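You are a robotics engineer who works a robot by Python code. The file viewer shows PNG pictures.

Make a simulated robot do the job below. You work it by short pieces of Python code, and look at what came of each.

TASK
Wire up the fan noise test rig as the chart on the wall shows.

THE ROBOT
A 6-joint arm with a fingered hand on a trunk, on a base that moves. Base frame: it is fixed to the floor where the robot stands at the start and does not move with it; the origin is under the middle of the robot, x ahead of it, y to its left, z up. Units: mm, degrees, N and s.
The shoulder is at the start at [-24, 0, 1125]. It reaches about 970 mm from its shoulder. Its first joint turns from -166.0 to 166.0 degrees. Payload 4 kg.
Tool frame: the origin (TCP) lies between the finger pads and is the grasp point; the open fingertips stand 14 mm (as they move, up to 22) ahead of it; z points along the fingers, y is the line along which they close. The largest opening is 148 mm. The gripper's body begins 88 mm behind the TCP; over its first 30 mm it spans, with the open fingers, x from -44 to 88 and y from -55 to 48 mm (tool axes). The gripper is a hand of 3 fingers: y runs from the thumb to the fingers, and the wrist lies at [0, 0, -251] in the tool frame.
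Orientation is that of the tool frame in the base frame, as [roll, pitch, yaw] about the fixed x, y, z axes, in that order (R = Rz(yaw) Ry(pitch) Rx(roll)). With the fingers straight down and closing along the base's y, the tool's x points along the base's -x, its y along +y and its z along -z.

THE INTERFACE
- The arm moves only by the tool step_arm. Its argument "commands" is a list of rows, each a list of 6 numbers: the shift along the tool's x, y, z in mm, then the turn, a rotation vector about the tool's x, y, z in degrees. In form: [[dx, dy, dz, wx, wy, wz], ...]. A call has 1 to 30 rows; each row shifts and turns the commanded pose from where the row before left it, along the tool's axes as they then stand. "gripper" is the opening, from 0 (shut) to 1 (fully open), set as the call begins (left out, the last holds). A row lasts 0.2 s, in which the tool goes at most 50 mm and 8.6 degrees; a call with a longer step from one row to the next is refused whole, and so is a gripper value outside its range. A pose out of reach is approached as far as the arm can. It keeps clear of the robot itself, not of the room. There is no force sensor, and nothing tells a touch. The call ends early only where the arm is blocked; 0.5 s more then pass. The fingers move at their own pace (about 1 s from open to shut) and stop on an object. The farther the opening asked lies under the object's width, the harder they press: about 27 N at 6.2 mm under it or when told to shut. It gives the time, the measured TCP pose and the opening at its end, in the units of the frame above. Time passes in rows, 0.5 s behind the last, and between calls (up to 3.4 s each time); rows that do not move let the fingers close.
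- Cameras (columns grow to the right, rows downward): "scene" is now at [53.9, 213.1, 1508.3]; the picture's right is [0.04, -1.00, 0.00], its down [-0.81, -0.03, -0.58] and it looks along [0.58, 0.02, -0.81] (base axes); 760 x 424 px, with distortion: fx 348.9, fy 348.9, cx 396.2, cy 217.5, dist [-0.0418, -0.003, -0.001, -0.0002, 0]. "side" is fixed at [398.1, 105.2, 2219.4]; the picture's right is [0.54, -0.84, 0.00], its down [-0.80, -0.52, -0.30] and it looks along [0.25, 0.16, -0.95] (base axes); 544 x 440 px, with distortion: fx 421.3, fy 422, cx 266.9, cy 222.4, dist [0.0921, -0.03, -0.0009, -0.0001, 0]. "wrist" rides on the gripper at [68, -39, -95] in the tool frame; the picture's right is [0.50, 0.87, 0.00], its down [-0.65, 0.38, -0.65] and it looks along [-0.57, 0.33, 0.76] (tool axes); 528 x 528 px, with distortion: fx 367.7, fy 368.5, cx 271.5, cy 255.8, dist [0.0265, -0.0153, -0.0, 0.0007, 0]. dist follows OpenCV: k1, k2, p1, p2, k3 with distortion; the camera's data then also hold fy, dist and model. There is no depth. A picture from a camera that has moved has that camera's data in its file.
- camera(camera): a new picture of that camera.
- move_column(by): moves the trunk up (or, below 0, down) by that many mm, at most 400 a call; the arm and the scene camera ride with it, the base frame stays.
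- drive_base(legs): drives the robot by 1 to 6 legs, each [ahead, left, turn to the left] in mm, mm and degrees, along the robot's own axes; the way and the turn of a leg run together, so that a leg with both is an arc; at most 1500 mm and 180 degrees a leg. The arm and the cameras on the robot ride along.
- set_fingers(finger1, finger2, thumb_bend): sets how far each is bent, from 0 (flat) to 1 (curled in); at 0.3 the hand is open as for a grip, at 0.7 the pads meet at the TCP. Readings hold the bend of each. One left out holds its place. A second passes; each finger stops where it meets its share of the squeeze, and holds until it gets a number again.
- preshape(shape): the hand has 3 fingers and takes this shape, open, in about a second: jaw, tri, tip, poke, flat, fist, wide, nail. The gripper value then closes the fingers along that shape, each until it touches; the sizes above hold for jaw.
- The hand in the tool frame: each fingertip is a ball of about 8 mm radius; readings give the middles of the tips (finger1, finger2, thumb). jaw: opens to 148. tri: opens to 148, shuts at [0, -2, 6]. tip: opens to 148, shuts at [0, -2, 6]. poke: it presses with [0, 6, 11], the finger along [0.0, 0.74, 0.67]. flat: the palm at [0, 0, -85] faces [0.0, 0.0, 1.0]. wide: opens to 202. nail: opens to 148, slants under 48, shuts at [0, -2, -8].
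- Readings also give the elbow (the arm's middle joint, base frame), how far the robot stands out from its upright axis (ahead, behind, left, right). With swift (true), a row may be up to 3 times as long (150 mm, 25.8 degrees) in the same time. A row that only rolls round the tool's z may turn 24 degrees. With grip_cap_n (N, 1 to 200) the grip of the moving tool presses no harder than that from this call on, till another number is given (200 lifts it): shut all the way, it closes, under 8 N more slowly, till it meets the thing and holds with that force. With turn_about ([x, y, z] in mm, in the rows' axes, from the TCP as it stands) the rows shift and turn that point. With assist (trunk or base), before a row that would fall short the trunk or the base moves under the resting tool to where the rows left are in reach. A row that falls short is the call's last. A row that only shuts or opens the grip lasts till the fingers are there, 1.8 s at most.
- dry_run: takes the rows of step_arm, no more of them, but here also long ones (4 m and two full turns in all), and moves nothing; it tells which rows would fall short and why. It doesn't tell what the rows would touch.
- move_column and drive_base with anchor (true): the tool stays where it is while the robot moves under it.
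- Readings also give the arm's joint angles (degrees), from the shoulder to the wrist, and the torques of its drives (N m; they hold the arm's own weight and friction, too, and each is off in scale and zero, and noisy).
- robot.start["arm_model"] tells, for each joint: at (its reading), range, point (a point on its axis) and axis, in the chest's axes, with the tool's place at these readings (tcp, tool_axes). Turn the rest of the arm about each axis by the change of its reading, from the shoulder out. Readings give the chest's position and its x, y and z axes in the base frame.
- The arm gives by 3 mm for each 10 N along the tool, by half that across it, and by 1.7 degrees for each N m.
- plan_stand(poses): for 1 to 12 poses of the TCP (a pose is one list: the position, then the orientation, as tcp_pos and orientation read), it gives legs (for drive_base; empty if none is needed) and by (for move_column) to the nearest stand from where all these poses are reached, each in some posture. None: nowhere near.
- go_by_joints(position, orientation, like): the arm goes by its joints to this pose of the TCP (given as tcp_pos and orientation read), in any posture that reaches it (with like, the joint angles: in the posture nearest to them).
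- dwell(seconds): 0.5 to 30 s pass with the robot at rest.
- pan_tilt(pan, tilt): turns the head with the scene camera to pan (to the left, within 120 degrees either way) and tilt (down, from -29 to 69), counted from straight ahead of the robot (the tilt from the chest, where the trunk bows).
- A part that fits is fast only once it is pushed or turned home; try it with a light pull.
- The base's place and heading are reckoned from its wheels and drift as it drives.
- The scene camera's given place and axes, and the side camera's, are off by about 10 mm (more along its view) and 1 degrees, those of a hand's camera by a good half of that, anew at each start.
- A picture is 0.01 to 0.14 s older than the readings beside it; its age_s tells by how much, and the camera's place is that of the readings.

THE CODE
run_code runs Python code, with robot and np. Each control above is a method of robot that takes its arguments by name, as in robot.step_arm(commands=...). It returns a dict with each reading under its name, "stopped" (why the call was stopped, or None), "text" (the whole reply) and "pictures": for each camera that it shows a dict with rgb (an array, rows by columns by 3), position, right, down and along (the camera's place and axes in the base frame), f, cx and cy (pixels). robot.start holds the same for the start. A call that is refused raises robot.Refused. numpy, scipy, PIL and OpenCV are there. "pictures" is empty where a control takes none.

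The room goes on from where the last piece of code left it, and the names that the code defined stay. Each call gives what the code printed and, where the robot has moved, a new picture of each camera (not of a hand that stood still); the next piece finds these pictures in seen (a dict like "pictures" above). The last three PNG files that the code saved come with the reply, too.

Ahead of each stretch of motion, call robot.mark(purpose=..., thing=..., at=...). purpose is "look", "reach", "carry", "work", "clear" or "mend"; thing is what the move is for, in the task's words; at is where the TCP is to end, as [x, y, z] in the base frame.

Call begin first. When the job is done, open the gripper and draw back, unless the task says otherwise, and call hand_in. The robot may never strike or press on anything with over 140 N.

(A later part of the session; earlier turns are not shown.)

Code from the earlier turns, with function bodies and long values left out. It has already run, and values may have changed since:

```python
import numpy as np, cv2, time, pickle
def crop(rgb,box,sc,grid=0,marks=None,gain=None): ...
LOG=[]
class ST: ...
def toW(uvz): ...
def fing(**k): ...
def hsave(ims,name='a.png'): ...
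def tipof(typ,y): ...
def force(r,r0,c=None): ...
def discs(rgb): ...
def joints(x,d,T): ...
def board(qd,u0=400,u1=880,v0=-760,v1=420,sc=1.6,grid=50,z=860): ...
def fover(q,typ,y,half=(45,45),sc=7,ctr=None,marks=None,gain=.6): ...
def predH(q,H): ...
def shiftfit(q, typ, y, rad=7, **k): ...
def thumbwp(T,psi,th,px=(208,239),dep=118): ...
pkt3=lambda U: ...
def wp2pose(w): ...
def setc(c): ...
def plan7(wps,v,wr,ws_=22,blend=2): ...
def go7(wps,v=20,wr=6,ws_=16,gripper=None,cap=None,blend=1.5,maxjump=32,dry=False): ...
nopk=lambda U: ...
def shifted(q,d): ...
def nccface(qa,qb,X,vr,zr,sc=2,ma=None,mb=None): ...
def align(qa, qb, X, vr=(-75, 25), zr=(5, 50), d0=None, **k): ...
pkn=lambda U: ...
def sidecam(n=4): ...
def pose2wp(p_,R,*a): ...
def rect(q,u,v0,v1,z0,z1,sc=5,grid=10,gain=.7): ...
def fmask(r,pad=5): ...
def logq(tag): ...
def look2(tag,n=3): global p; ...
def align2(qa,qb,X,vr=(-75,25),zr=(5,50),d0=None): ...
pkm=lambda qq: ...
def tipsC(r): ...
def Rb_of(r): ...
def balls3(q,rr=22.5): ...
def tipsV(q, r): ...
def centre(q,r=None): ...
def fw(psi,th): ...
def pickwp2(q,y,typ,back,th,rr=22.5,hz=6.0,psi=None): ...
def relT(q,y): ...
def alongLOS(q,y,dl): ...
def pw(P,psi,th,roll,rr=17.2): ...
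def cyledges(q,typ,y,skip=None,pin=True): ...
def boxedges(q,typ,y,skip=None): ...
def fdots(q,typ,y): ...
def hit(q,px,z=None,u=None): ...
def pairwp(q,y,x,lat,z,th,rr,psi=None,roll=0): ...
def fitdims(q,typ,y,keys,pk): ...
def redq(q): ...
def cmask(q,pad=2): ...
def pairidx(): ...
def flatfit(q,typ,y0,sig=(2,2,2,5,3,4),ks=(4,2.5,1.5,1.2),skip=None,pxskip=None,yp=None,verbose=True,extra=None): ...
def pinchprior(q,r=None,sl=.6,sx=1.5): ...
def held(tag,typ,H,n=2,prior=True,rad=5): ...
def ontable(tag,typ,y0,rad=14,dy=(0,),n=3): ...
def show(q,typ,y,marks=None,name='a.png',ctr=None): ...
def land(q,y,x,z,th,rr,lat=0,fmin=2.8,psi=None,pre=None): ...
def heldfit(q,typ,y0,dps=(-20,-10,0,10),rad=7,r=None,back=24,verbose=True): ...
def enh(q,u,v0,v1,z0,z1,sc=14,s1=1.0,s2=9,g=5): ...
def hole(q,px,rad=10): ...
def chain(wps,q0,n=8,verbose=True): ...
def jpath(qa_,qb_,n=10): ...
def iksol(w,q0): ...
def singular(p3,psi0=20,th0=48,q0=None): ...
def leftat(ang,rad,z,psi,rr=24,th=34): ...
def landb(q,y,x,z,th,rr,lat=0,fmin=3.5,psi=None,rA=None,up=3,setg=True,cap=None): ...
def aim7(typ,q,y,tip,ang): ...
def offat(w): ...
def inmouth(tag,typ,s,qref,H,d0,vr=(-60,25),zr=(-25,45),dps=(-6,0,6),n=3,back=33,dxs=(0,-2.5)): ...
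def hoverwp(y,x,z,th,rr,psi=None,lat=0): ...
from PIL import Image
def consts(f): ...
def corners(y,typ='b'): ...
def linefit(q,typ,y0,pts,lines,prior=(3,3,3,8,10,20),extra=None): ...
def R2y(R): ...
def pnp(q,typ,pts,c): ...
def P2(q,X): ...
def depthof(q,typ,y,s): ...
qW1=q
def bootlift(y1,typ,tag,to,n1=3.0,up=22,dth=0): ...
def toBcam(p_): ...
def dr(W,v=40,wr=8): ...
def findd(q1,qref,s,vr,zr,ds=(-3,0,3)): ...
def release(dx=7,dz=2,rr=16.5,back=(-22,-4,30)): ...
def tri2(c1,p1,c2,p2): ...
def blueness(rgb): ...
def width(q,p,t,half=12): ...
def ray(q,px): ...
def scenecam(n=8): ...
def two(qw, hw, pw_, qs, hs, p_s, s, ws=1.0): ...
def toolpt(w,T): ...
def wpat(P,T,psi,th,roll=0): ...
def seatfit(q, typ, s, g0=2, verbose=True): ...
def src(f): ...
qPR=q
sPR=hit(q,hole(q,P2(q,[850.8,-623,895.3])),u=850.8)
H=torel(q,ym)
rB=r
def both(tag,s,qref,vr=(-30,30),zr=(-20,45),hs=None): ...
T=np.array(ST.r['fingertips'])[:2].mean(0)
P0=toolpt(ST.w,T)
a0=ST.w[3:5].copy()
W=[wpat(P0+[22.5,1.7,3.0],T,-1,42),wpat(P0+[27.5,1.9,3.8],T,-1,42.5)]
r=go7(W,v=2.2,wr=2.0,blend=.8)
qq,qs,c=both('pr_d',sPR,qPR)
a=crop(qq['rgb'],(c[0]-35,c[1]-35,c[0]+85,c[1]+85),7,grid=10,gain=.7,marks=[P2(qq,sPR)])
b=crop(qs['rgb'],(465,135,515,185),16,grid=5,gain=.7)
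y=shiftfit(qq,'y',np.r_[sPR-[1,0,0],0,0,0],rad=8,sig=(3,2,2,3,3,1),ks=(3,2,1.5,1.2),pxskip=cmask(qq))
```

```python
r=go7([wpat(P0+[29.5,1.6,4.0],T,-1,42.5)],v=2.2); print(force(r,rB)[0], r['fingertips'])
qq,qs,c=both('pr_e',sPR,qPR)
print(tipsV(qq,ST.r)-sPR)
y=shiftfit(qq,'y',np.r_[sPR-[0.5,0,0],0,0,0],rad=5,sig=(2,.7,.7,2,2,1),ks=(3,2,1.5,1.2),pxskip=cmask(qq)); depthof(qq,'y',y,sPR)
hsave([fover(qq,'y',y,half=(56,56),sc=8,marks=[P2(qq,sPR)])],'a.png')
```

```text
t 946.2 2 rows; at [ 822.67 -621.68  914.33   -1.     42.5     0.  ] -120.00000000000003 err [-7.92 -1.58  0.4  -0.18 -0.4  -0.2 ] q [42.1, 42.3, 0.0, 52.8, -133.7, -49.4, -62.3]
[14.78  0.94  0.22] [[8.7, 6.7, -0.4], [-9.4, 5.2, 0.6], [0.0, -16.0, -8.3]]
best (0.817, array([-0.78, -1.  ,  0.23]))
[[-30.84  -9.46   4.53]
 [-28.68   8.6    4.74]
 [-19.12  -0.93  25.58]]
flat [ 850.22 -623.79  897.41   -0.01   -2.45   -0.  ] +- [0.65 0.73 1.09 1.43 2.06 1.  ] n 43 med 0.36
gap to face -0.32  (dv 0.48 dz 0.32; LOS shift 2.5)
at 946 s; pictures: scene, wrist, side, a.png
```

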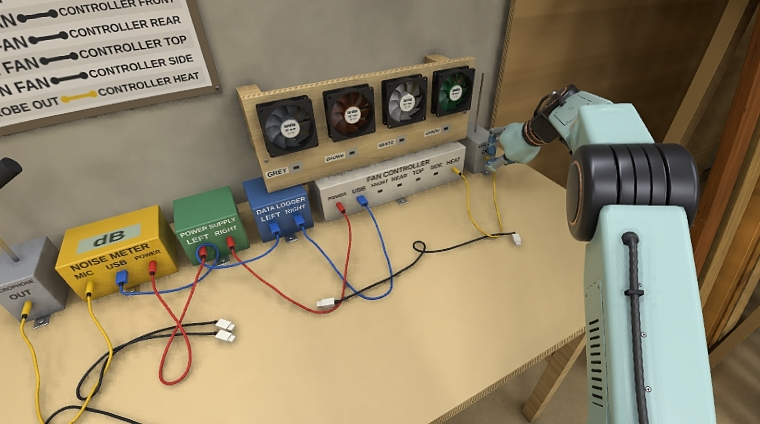

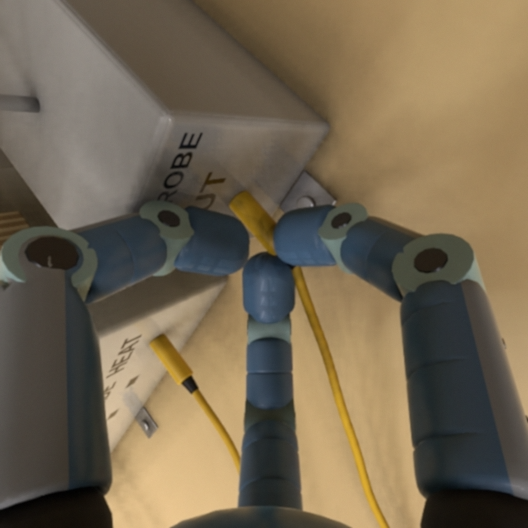

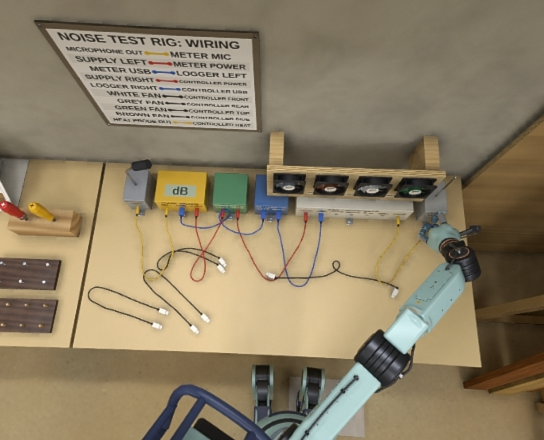

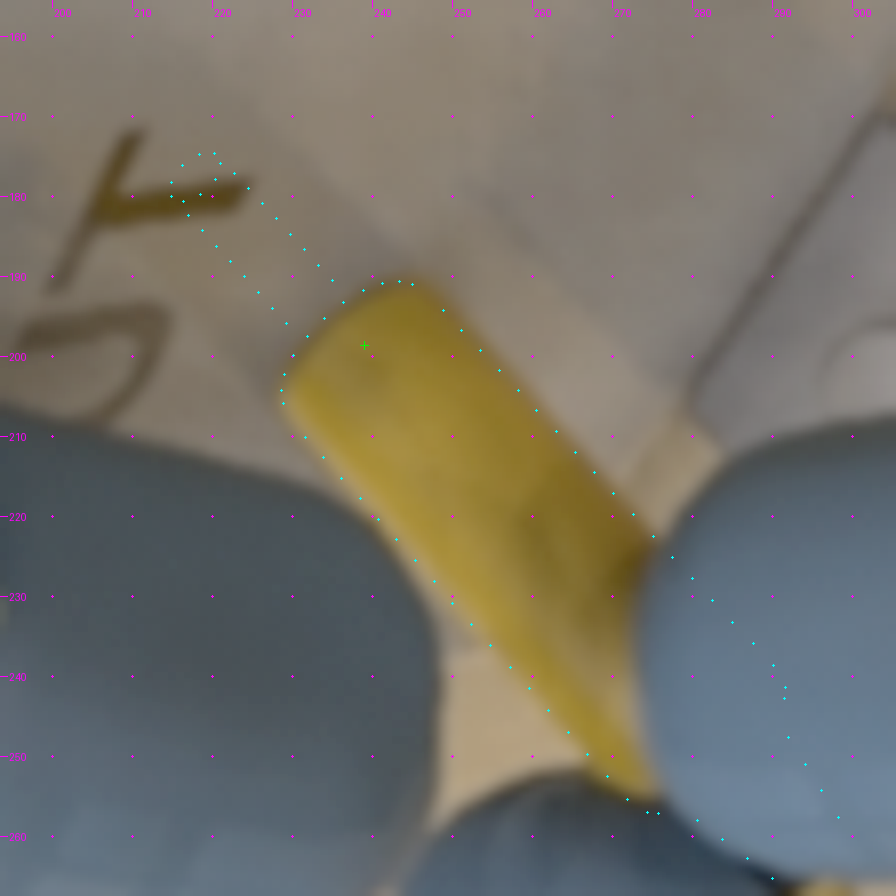

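```python
r=release(dx=8,dz=1.2,back=(-26,2,30))
qq,qs,c=both('pr_f',sPR,qPR)
y=shiftfit(qq,'y',np.r_[sPR-[0.5,0,0],0,0,0],rad=5,sig=(2,.7,.7,2,2,1),ks=(3,2,1.5,1.2),pxskip=cmask(qq)); depthof(qq,'y',y,sPR)
hsave([fover(qq,'y',y,half=(56,56),sc=8,marks=[P2(qq,sPR)])],'a.png')
qd=sidecam(6); board(qd,400,880,-760,420,1.6,50).save('b.png')
```

```text
t 947.2 4 rows; at [ 814.67 -621.68  913.13   -1.     42.5     0.  ] -120.00000000000003 err [-2.77 -1.31 -0.3  -0.08 -0.4   0.  ] q [42.3, 41.7, 0.0, 54.4, -132.7, -48.8, -63.6]
[2.17 1.42 0.37]
t 947.9 [ -8.43  10.41  -0.3   11.43  -1.4   -1.5  -10.02 -16.96  -8.7 ]
t 949.8 7 rows; at [ 788.67 -619.68  943.13   -1.     42.5     0.  ] -120.00000000000003 err [-2.42  0.55 -1.01 -0.08 -0.3   0.  ] q [44.2, 36.3, 0.0, 60.1, -131.6, -50.1, -65.6]
best (0.909, array([-0.12,  0.05,  0.13]))
flat [ 850.39 -623.43  896.53   -0.44   -3.13    0.  ] +- [0.51 0.34 0.66 0.93 1.74 1.  ] n 59 med 0.22
gap to face -0.31  (dv 0.20 dz 0.10; LOS shift 1.6)
at 950 s; pictures: scene, wrist, side, a.png, b.png
```

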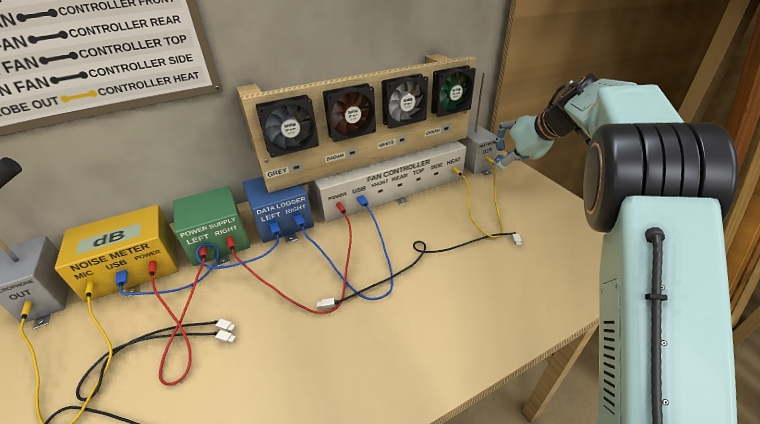

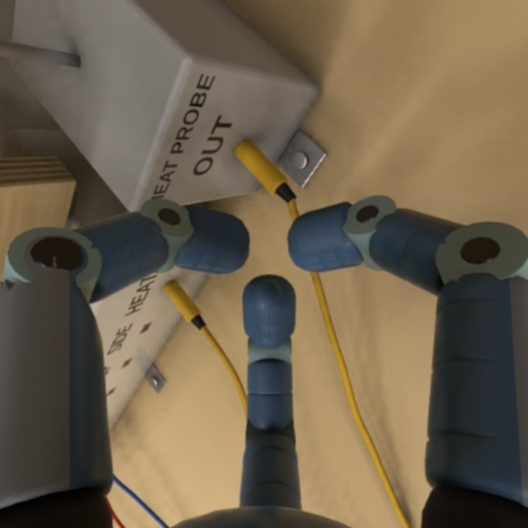

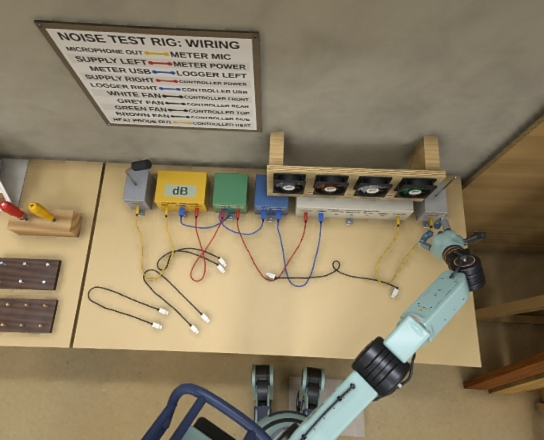

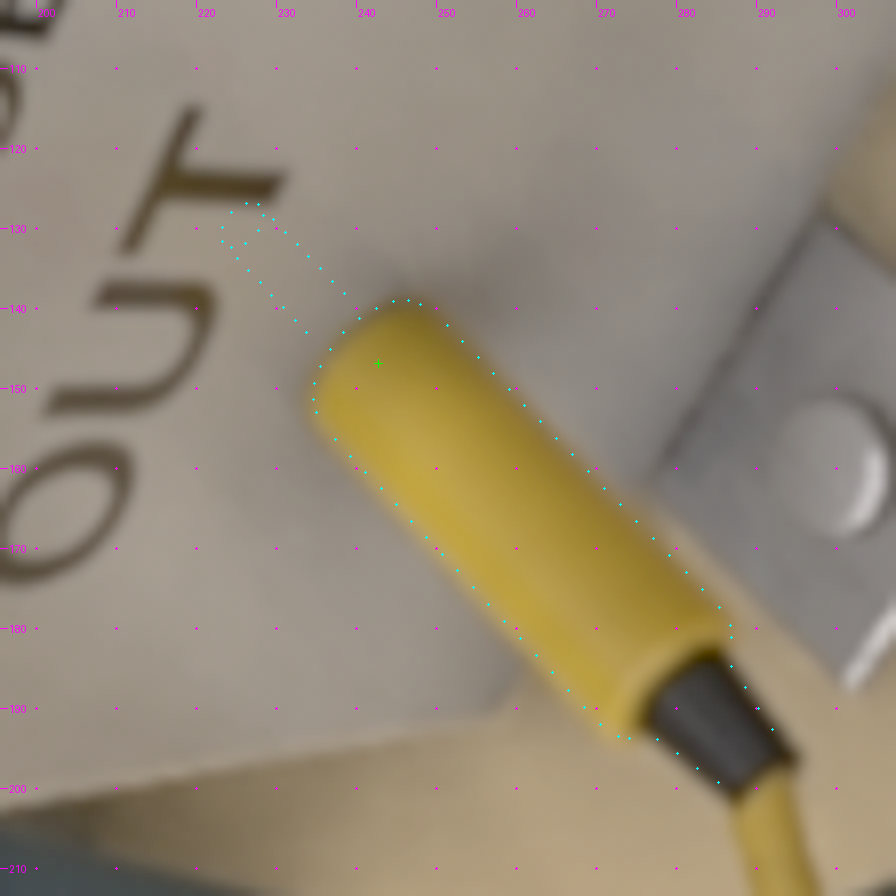

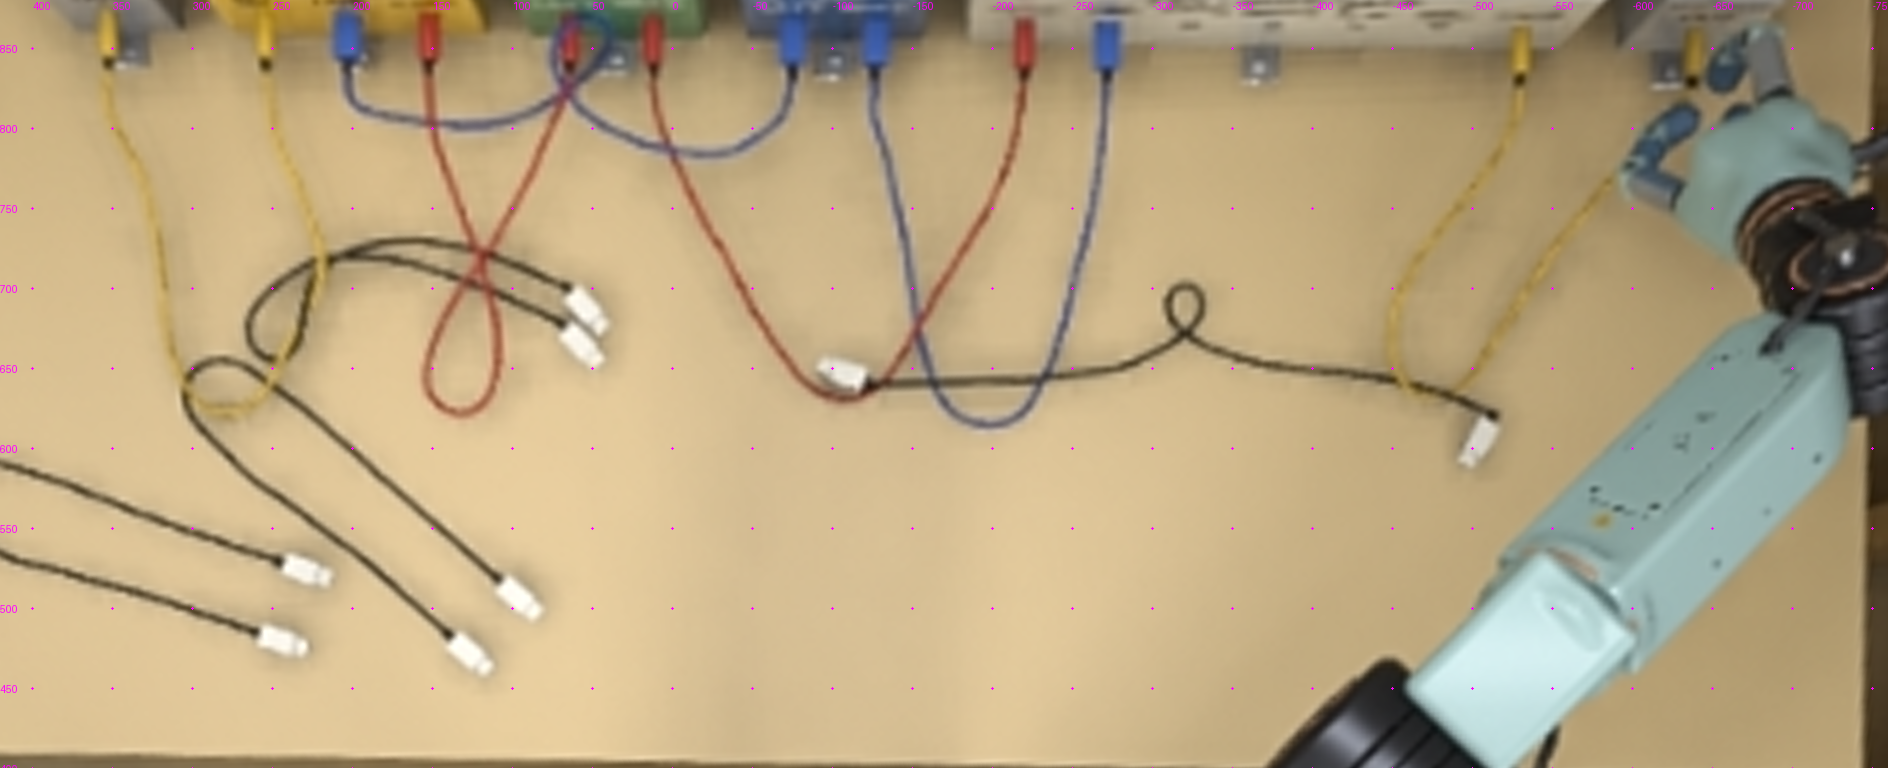

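```python
import types
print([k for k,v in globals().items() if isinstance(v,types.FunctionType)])
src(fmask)
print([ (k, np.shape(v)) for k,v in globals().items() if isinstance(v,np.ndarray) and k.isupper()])
print(len(LOG), LOG[-1].keys())
B=[(l['r']['shape'],l['r']['bend'],l['r']['fingertips']) for l in LOG if 'r' in l and 'bend' in l['r']]
seenb=set()
for s_,b_,t_ in B:
    k=(s_,round(b_[2],1),round(t_[2][1]/4),round(t_[2][2]/3))
    if k not in seenb: seenb.add(k); print(s_,b_,t_[2],t_[0])
```

```text
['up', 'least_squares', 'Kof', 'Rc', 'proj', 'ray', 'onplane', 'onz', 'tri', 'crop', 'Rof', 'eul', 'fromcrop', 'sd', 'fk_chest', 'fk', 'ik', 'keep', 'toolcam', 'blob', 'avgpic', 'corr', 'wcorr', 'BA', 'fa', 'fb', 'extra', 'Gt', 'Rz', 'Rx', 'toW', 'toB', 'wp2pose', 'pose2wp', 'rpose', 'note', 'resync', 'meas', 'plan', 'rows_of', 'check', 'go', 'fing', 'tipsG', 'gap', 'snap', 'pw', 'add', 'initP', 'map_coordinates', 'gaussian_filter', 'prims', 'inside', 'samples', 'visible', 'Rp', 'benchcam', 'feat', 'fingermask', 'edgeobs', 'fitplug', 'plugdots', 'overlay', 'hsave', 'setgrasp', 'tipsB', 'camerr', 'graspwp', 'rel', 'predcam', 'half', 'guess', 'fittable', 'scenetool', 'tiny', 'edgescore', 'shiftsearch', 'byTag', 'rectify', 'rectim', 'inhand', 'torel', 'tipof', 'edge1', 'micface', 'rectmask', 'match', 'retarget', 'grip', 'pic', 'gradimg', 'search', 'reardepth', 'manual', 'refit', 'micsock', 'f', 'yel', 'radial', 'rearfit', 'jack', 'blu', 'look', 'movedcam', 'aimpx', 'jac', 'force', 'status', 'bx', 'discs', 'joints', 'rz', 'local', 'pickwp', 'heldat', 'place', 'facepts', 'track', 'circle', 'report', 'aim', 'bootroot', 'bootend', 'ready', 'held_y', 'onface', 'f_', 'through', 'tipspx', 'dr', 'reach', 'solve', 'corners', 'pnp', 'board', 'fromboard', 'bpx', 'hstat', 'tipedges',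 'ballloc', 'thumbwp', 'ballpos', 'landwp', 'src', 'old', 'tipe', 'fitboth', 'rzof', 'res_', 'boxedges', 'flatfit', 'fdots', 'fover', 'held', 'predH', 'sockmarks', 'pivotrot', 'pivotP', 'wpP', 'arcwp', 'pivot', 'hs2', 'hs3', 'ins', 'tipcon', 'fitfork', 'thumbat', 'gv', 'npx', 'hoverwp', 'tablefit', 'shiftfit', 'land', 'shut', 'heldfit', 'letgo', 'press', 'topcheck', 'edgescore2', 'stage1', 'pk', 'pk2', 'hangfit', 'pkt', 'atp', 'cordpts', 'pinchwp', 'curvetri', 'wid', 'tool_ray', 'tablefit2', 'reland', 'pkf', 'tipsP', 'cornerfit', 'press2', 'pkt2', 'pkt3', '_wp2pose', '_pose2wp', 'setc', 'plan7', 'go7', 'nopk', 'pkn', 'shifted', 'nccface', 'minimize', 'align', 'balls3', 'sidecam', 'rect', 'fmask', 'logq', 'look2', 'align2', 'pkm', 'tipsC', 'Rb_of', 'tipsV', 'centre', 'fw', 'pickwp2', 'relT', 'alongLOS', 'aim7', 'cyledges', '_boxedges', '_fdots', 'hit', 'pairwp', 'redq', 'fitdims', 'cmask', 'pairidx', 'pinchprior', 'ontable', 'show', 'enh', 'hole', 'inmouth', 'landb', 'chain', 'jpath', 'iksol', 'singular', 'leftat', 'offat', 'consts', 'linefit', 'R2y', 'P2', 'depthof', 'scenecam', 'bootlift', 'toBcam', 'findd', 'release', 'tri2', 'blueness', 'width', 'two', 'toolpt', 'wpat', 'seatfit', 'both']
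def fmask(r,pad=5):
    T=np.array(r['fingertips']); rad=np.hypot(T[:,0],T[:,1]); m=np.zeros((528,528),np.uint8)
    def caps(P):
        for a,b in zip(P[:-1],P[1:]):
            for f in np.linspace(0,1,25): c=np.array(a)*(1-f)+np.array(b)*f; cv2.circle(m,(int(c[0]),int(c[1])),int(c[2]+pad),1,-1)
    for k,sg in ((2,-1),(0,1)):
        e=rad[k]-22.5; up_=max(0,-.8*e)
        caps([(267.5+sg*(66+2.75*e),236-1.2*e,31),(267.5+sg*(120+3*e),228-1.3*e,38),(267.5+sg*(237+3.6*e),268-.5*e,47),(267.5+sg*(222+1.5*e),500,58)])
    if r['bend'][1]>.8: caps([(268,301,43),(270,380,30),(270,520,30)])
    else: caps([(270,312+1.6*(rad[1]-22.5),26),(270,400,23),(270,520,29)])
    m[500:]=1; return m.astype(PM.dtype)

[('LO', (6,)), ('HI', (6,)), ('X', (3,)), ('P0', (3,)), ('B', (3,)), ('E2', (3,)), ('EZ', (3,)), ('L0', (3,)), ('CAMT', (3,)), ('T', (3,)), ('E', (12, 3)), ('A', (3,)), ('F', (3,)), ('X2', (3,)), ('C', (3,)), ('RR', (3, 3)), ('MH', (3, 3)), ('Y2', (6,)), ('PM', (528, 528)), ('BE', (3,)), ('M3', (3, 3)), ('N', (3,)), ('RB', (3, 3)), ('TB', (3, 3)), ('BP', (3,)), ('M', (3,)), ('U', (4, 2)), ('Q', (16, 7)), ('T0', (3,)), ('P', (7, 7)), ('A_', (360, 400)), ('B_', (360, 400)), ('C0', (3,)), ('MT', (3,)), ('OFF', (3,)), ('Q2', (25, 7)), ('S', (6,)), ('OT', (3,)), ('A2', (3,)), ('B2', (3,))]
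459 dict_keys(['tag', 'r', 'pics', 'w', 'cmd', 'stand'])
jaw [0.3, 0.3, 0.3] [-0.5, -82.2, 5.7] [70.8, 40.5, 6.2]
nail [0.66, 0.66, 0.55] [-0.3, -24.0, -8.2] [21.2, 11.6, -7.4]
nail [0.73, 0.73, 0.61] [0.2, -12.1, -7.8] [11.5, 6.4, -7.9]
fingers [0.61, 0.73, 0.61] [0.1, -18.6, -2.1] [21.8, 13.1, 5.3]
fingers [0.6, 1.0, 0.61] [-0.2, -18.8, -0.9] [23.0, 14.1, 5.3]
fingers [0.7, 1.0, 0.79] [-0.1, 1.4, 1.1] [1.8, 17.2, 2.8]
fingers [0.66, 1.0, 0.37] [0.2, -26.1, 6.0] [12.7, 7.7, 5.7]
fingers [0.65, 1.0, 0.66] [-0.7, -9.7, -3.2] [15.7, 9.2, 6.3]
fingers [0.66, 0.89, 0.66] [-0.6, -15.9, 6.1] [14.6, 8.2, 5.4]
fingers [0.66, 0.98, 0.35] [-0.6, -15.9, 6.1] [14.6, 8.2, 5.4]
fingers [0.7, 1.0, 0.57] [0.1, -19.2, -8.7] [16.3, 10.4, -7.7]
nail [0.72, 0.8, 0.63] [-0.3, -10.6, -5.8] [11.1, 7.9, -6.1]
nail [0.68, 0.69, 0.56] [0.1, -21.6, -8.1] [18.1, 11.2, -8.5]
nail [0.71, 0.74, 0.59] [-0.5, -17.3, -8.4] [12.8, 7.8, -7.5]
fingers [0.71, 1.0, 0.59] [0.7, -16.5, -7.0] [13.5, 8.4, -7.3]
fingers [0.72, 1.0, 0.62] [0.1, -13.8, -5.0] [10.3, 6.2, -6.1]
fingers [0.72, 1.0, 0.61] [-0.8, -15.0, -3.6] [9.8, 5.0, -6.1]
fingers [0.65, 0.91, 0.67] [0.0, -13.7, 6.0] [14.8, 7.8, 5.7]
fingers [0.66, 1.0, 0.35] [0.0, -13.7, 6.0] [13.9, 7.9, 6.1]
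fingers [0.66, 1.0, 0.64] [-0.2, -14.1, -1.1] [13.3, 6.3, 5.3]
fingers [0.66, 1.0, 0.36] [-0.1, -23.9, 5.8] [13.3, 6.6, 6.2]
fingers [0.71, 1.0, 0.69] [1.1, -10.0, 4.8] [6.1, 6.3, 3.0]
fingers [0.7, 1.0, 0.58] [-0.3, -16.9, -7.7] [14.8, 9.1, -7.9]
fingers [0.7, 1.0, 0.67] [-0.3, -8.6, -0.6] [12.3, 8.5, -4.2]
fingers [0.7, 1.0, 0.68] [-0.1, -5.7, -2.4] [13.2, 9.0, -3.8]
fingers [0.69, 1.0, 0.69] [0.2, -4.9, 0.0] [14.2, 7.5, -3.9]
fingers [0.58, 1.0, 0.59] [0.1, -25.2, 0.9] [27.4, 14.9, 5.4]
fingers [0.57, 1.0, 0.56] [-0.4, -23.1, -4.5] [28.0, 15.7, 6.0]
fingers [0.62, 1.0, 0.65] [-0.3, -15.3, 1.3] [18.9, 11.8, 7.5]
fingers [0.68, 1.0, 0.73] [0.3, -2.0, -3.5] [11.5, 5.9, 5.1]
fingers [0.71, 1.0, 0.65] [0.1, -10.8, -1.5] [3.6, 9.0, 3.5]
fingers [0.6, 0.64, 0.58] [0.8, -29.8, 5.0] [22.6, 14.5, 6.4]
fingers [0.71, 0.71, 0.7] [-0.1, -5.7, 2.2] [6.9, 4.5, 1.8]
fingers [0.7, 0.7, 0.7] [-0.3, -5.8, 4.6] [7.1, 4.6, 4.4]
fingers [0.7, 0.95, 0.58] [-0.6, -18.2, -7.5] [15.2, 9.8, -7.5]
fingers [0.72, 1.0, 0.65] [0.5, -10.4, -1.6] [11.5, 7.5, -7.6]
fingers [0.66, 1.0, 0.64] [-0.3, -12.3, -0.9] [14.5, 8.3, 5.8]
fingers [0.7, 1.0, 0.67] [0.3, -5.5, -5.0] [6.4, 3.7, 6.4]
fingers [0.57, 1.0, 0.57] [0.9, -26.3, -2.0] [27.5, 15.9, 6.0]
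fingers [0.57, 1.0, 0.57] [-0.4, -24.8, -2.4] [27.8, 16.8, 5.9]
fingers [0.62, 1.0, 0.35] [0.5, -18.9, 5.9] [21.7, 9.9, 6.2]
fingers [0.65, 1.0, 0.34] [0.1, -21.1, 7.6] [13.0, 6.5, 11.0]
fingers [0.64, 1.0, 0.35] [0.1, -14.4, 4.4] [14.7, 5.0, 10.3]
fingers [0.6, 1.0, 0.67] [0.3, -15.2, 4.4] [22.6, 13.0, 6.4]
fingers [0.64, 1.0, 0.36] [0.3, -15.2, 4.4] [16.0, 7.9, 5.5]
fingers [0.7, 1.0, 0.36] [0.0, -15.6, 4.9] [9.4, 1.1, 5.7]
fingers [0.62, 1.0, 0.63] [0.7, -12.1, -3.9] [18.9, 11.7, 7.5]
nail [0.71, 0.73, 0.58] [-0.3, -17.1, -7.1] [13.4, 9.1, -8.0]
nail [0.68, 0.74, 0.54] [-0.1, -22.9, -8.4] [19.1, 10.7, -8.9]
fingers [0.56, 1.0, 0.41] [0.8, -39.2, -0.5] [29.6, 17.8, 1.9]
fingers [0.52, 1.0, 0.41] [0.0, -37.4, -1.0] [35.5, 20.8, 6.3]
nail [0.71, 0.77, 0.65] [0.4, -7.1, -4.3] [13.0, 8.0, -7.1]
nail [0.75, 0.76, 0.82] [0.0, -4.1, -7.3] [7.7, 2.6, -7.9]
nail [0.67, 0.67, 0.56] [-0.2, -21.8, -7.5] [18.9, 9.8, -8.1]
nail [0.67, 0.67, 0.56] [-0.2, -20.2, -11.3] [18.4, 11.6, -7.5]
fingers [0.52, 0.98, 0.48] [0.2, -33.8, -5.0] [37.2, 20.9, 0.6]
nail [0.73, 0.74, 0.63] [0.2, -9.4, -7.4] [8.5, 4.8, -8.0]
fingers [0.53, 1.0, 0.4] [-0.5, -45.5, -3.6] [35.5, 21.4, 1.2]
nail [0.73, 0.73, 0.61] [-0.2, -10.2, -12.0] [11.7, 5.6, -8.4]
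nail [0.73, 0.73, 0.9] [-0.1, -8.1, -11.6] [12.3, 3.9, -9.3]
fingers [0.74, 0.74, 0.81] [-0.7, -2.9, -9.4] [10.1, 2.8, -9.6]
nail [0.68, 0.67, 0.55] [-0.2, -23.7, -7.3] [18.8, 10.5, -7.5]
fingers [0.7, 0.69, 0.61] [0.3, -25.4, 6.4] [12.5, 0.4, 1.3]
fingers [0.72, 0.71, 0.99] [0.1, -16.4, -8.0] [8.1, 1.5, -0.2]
at 950 s; pictures: none, as the robot has not moved
```

```python
idx=[i for i,l in enumerate(LOG) if 'bend' in l['r'] and l['r']['bend'][1]>.95 and 'wrist' in l['pics']]
print(len(idx)); 
for i in idx[::max(1,len(idx)//12)]: print(i,LOG[i]['tag'],LOG[i]['r']['fingertips'],list(LOG[i]['pics'].keys()))
hsave([Image.fromarray(LOG[i]['pics']['wrist']['rgb']) for i in (idx[3],idx[len(idx)//2],idx[-1])],'a.png')
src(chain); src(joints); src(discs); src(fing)
```

```text
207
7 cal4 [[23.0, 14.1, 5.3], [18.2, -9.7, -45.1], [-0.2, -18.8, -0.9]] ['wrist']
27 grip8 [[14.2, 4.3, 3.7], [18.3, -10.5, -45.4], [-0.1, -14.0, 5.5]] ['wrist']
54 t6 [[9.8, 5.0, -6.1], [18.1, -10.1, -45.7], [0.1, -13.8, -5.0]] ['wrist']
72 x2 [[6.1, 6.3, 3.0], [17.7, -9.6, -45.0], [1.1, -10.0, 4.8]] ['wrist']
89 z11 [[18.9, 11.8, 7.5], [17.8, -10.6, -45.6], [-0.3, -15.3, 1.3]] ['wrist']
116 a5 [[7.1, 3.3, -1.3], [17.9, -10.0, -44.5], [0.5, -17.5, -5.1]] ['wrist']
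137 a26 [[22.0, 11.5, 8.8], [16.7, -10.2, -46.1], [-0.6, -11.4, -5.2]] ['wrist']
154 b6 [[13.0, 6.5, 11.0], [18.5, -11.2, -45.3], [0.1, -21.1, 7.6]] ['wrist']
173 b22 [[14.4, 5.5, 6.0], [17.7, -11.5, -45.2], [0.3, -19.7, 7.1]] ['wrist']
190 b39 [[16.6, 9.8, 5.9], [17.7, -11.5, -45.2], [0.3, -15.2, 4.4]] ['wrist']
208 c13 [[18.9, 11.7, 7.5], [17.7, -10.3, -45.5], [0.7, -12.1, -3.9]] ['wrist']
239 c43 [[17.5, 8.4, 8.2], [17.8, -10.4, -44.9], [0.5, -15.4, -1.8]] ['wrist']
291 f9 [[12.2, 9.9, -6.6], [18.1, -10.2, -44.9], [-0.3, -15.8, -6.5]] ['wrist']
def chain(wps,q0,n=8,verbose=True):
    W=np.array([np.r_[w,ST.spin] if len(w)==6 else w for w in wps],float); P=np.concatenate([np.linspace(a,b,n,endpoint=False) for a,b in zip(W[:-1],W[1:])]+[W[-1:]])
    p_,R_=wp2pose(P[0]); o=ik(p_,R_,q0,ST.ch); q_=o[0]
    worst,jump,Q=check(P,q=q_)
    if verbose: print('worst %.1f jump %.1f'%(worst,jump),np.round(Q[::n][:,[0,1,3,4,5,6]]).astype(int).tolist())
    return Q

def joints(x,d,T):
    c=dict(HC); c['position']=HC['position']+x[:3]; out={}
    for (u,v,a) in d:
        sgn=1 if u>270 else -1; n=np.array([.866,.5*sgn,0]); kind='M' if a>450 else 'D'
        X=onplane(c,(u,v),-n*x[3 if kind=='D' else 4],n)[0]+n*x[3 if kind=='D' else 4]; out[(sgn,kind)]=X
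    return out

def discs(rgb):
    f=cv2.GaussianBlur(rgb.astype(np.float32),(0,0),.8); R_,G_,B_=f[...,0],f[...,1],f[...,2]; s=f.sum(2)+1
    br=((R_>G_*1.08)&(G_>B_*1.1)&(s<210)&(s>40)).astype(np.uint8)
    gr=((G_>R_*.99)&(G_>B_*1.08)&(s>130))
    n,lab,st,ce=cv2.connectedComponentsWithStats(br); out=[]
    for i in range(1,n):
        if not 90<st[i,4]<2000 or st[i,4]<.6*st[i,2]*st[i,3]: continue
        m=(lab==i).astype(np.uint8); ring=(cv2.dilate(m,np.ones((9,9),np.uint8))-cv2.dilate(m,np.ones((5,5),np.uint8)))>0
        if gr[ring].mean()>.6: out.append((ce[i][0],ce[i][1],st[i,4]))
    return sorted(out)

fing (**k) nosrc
at 950 s; pictures: a.png
```

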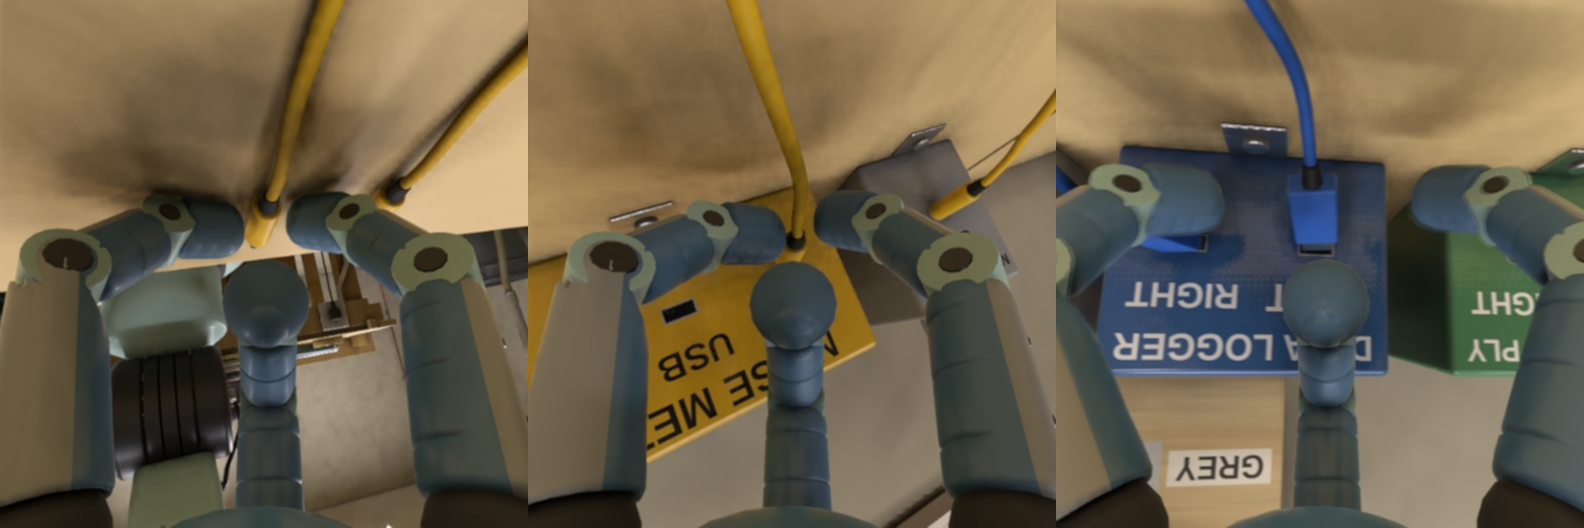

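```python
Cc=np.array([76.0,-42.6,-105.3])
def tray(px):
    q0=LOG[-1]['pics']['wrist']; K=np.array([[367.7,0,271.5],[0,368.5,255.8],[0,0,1.]]); n=cv2.undistortPoints(np.array([[px]],float),K,np.array([0.0265,-0.0153,0,0.0007,0]))[0,0]
    Rt=Rb_of(ST.r); d=qq['along']+n[0]*qq['right']+n[1]*qq['down']; return Rt.T@d
def onx(px,x): d=tray(px); return Cc+d*(x-Cc[0])/d[0]
print(tray((271.5,255.8)))
for hw in (8,9.5,11):
    print(hw,'M',onx((55,253),hw+1.5),'D',onx((169,216),hw))
i0=[i for i,l in enumerate(LOG) if l['r'].get('shape')=='jaw' and 'wrist' in l['pics']]; print(i0)
i1=[i for i,l in enumerate(LOG) if l['r'].get('shape')=='fingers' and 'wrist' in l['pics'] and l['r']['fingertips'][2][1]<-36]; print(i1)
for i in i1[:3]: print(LOG[i]['r']['fingertips'])
hsave([Image.fromarray(LOG[i]['pics']['wrist']['rgb']) for i in ([i0[0]] if i0 else [])+[i1[0],7]],'a.png')
hsave([crop(LOG[idx[-1]]['pics']['wrist']['rgb'],(200,240,340,528),3,grid=20,gain=.6),crop(qq['rgb'],(200,240,340,528),3,grid=20,gain=.6),crop(qq['rgb'],(0,180,260,528),3,grid=20,gain=.6)],'b.png')
```

```text
[-0.57  0.33  0.75]
8 M [  9.5  -56.77 -45.93] D [  8.   -37.45 -17.04]
9.5 M [ 11.   -56.45 -47.27] D [  9.5  -37.56 -18.98]
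11 M [ 12.5  -56.13 -48.61] D [ 11.   -37.68 -20.93]
[0, 1, 2]
[233, 234, 261, 293]
[[29.6, 17.8, 1.9], [17.8, -10.4, -44.9], [0.8, -39.2, -0.5]]
[[35.5, 20.8, 6.3], [17.8, -10.4, -44.9], [0.0, -37.4, -1.0]]
[[30.6, 18.2, 1.7], [18.7, -11.3, -46.0], [0.2, -38.5, -0.1]]
at 950 s; pictures: a.png, b.png
```

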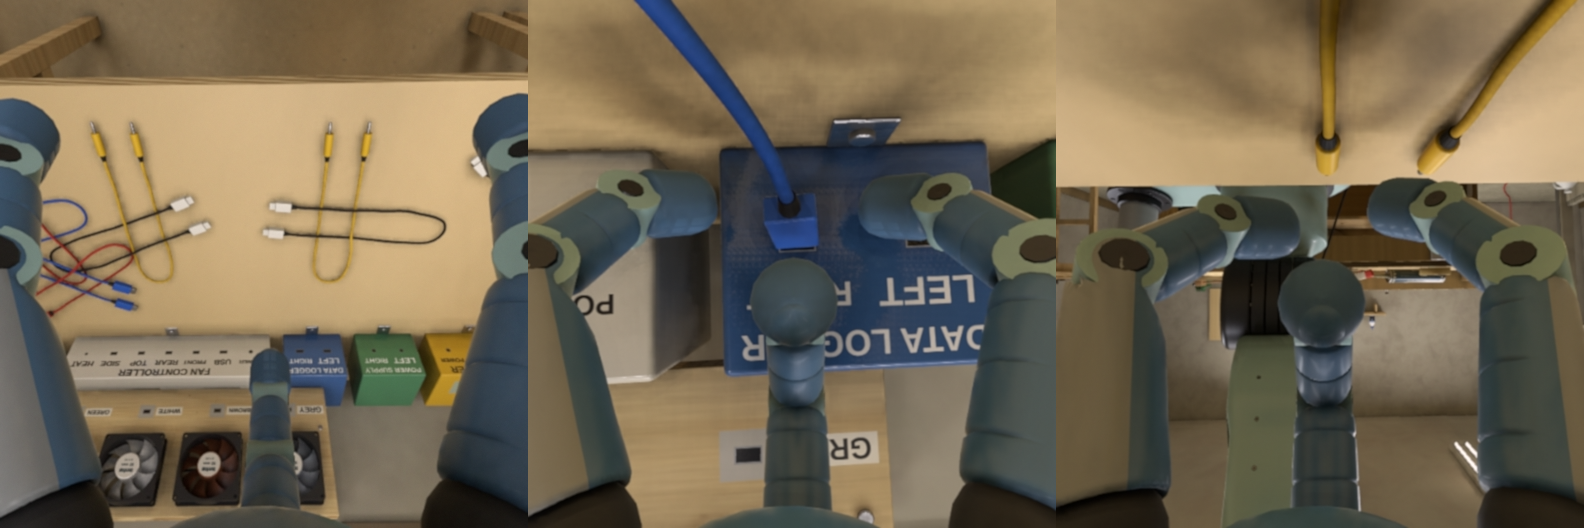

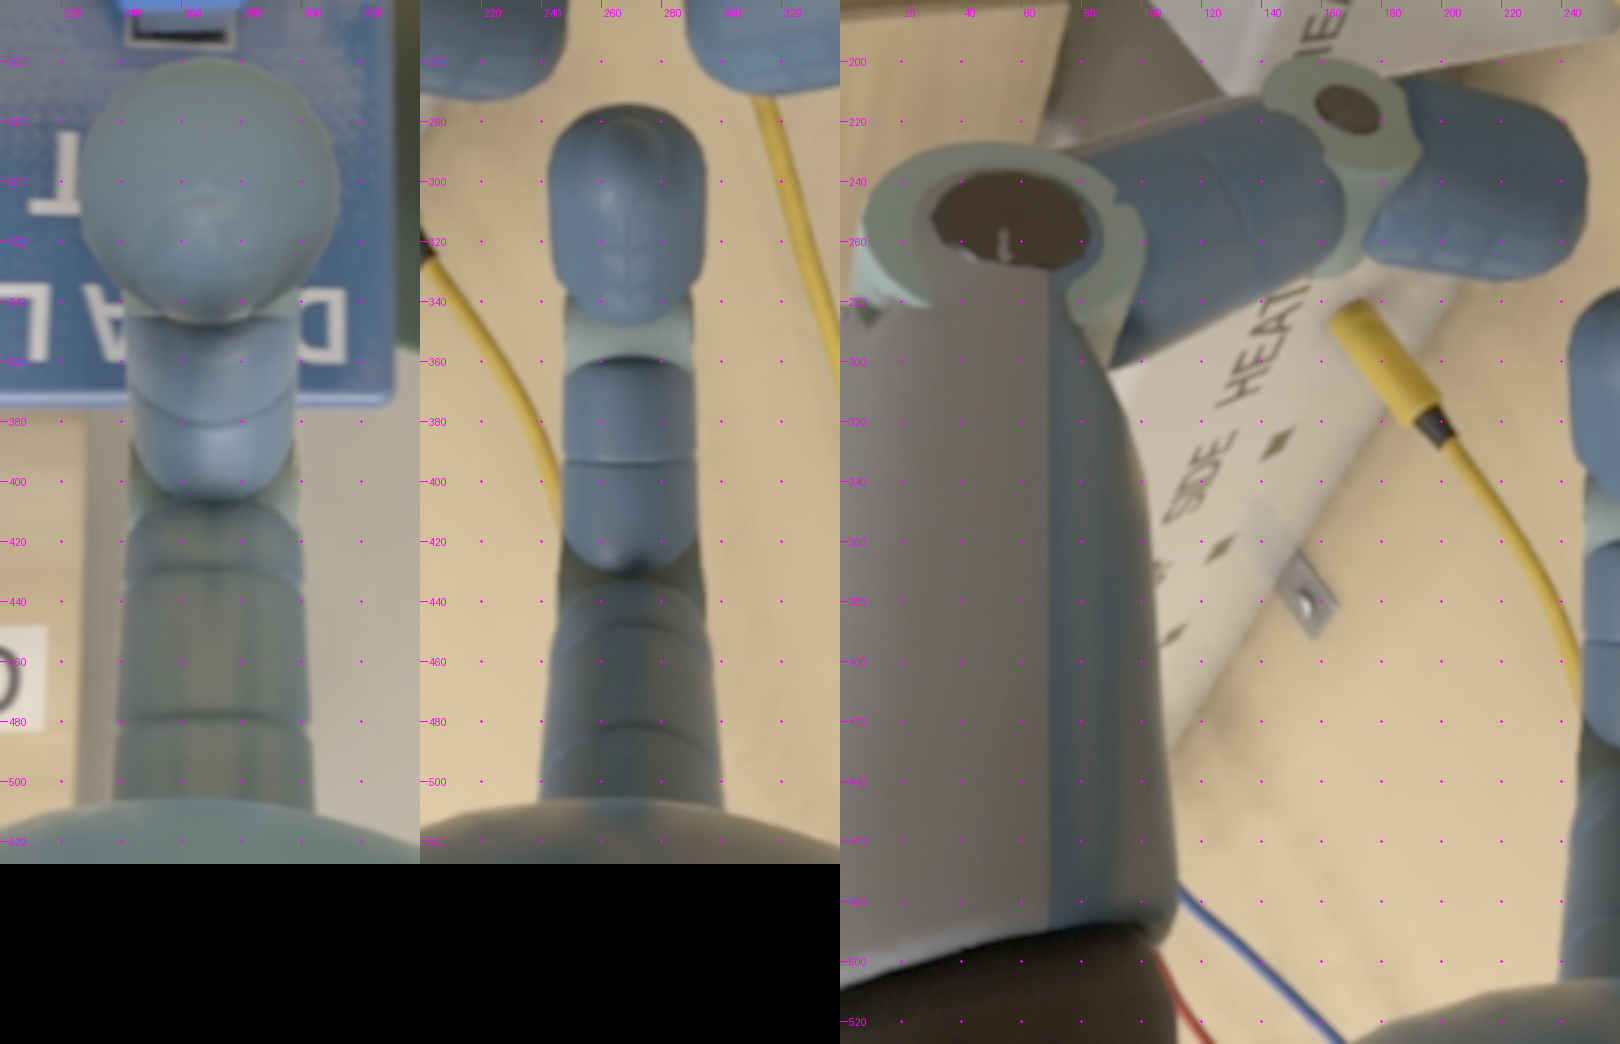

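```python
hsave([board(qd,560,700,-560,-420,6,10),board(qd,590,730,-260,-80,5,10)],'a.png')
qs=scenecam(8); hsave([crop(qs['rgb'],(300,215,540,325),7,grid=20,gain=.9)],'b.png')
hsave([Image.fromarray(qW1['rgb']).resize((1056,1056),Image.BICUBIC)],'c.png')
```

```text
at 950 s; pictures: a.png, b.png, c.png
```

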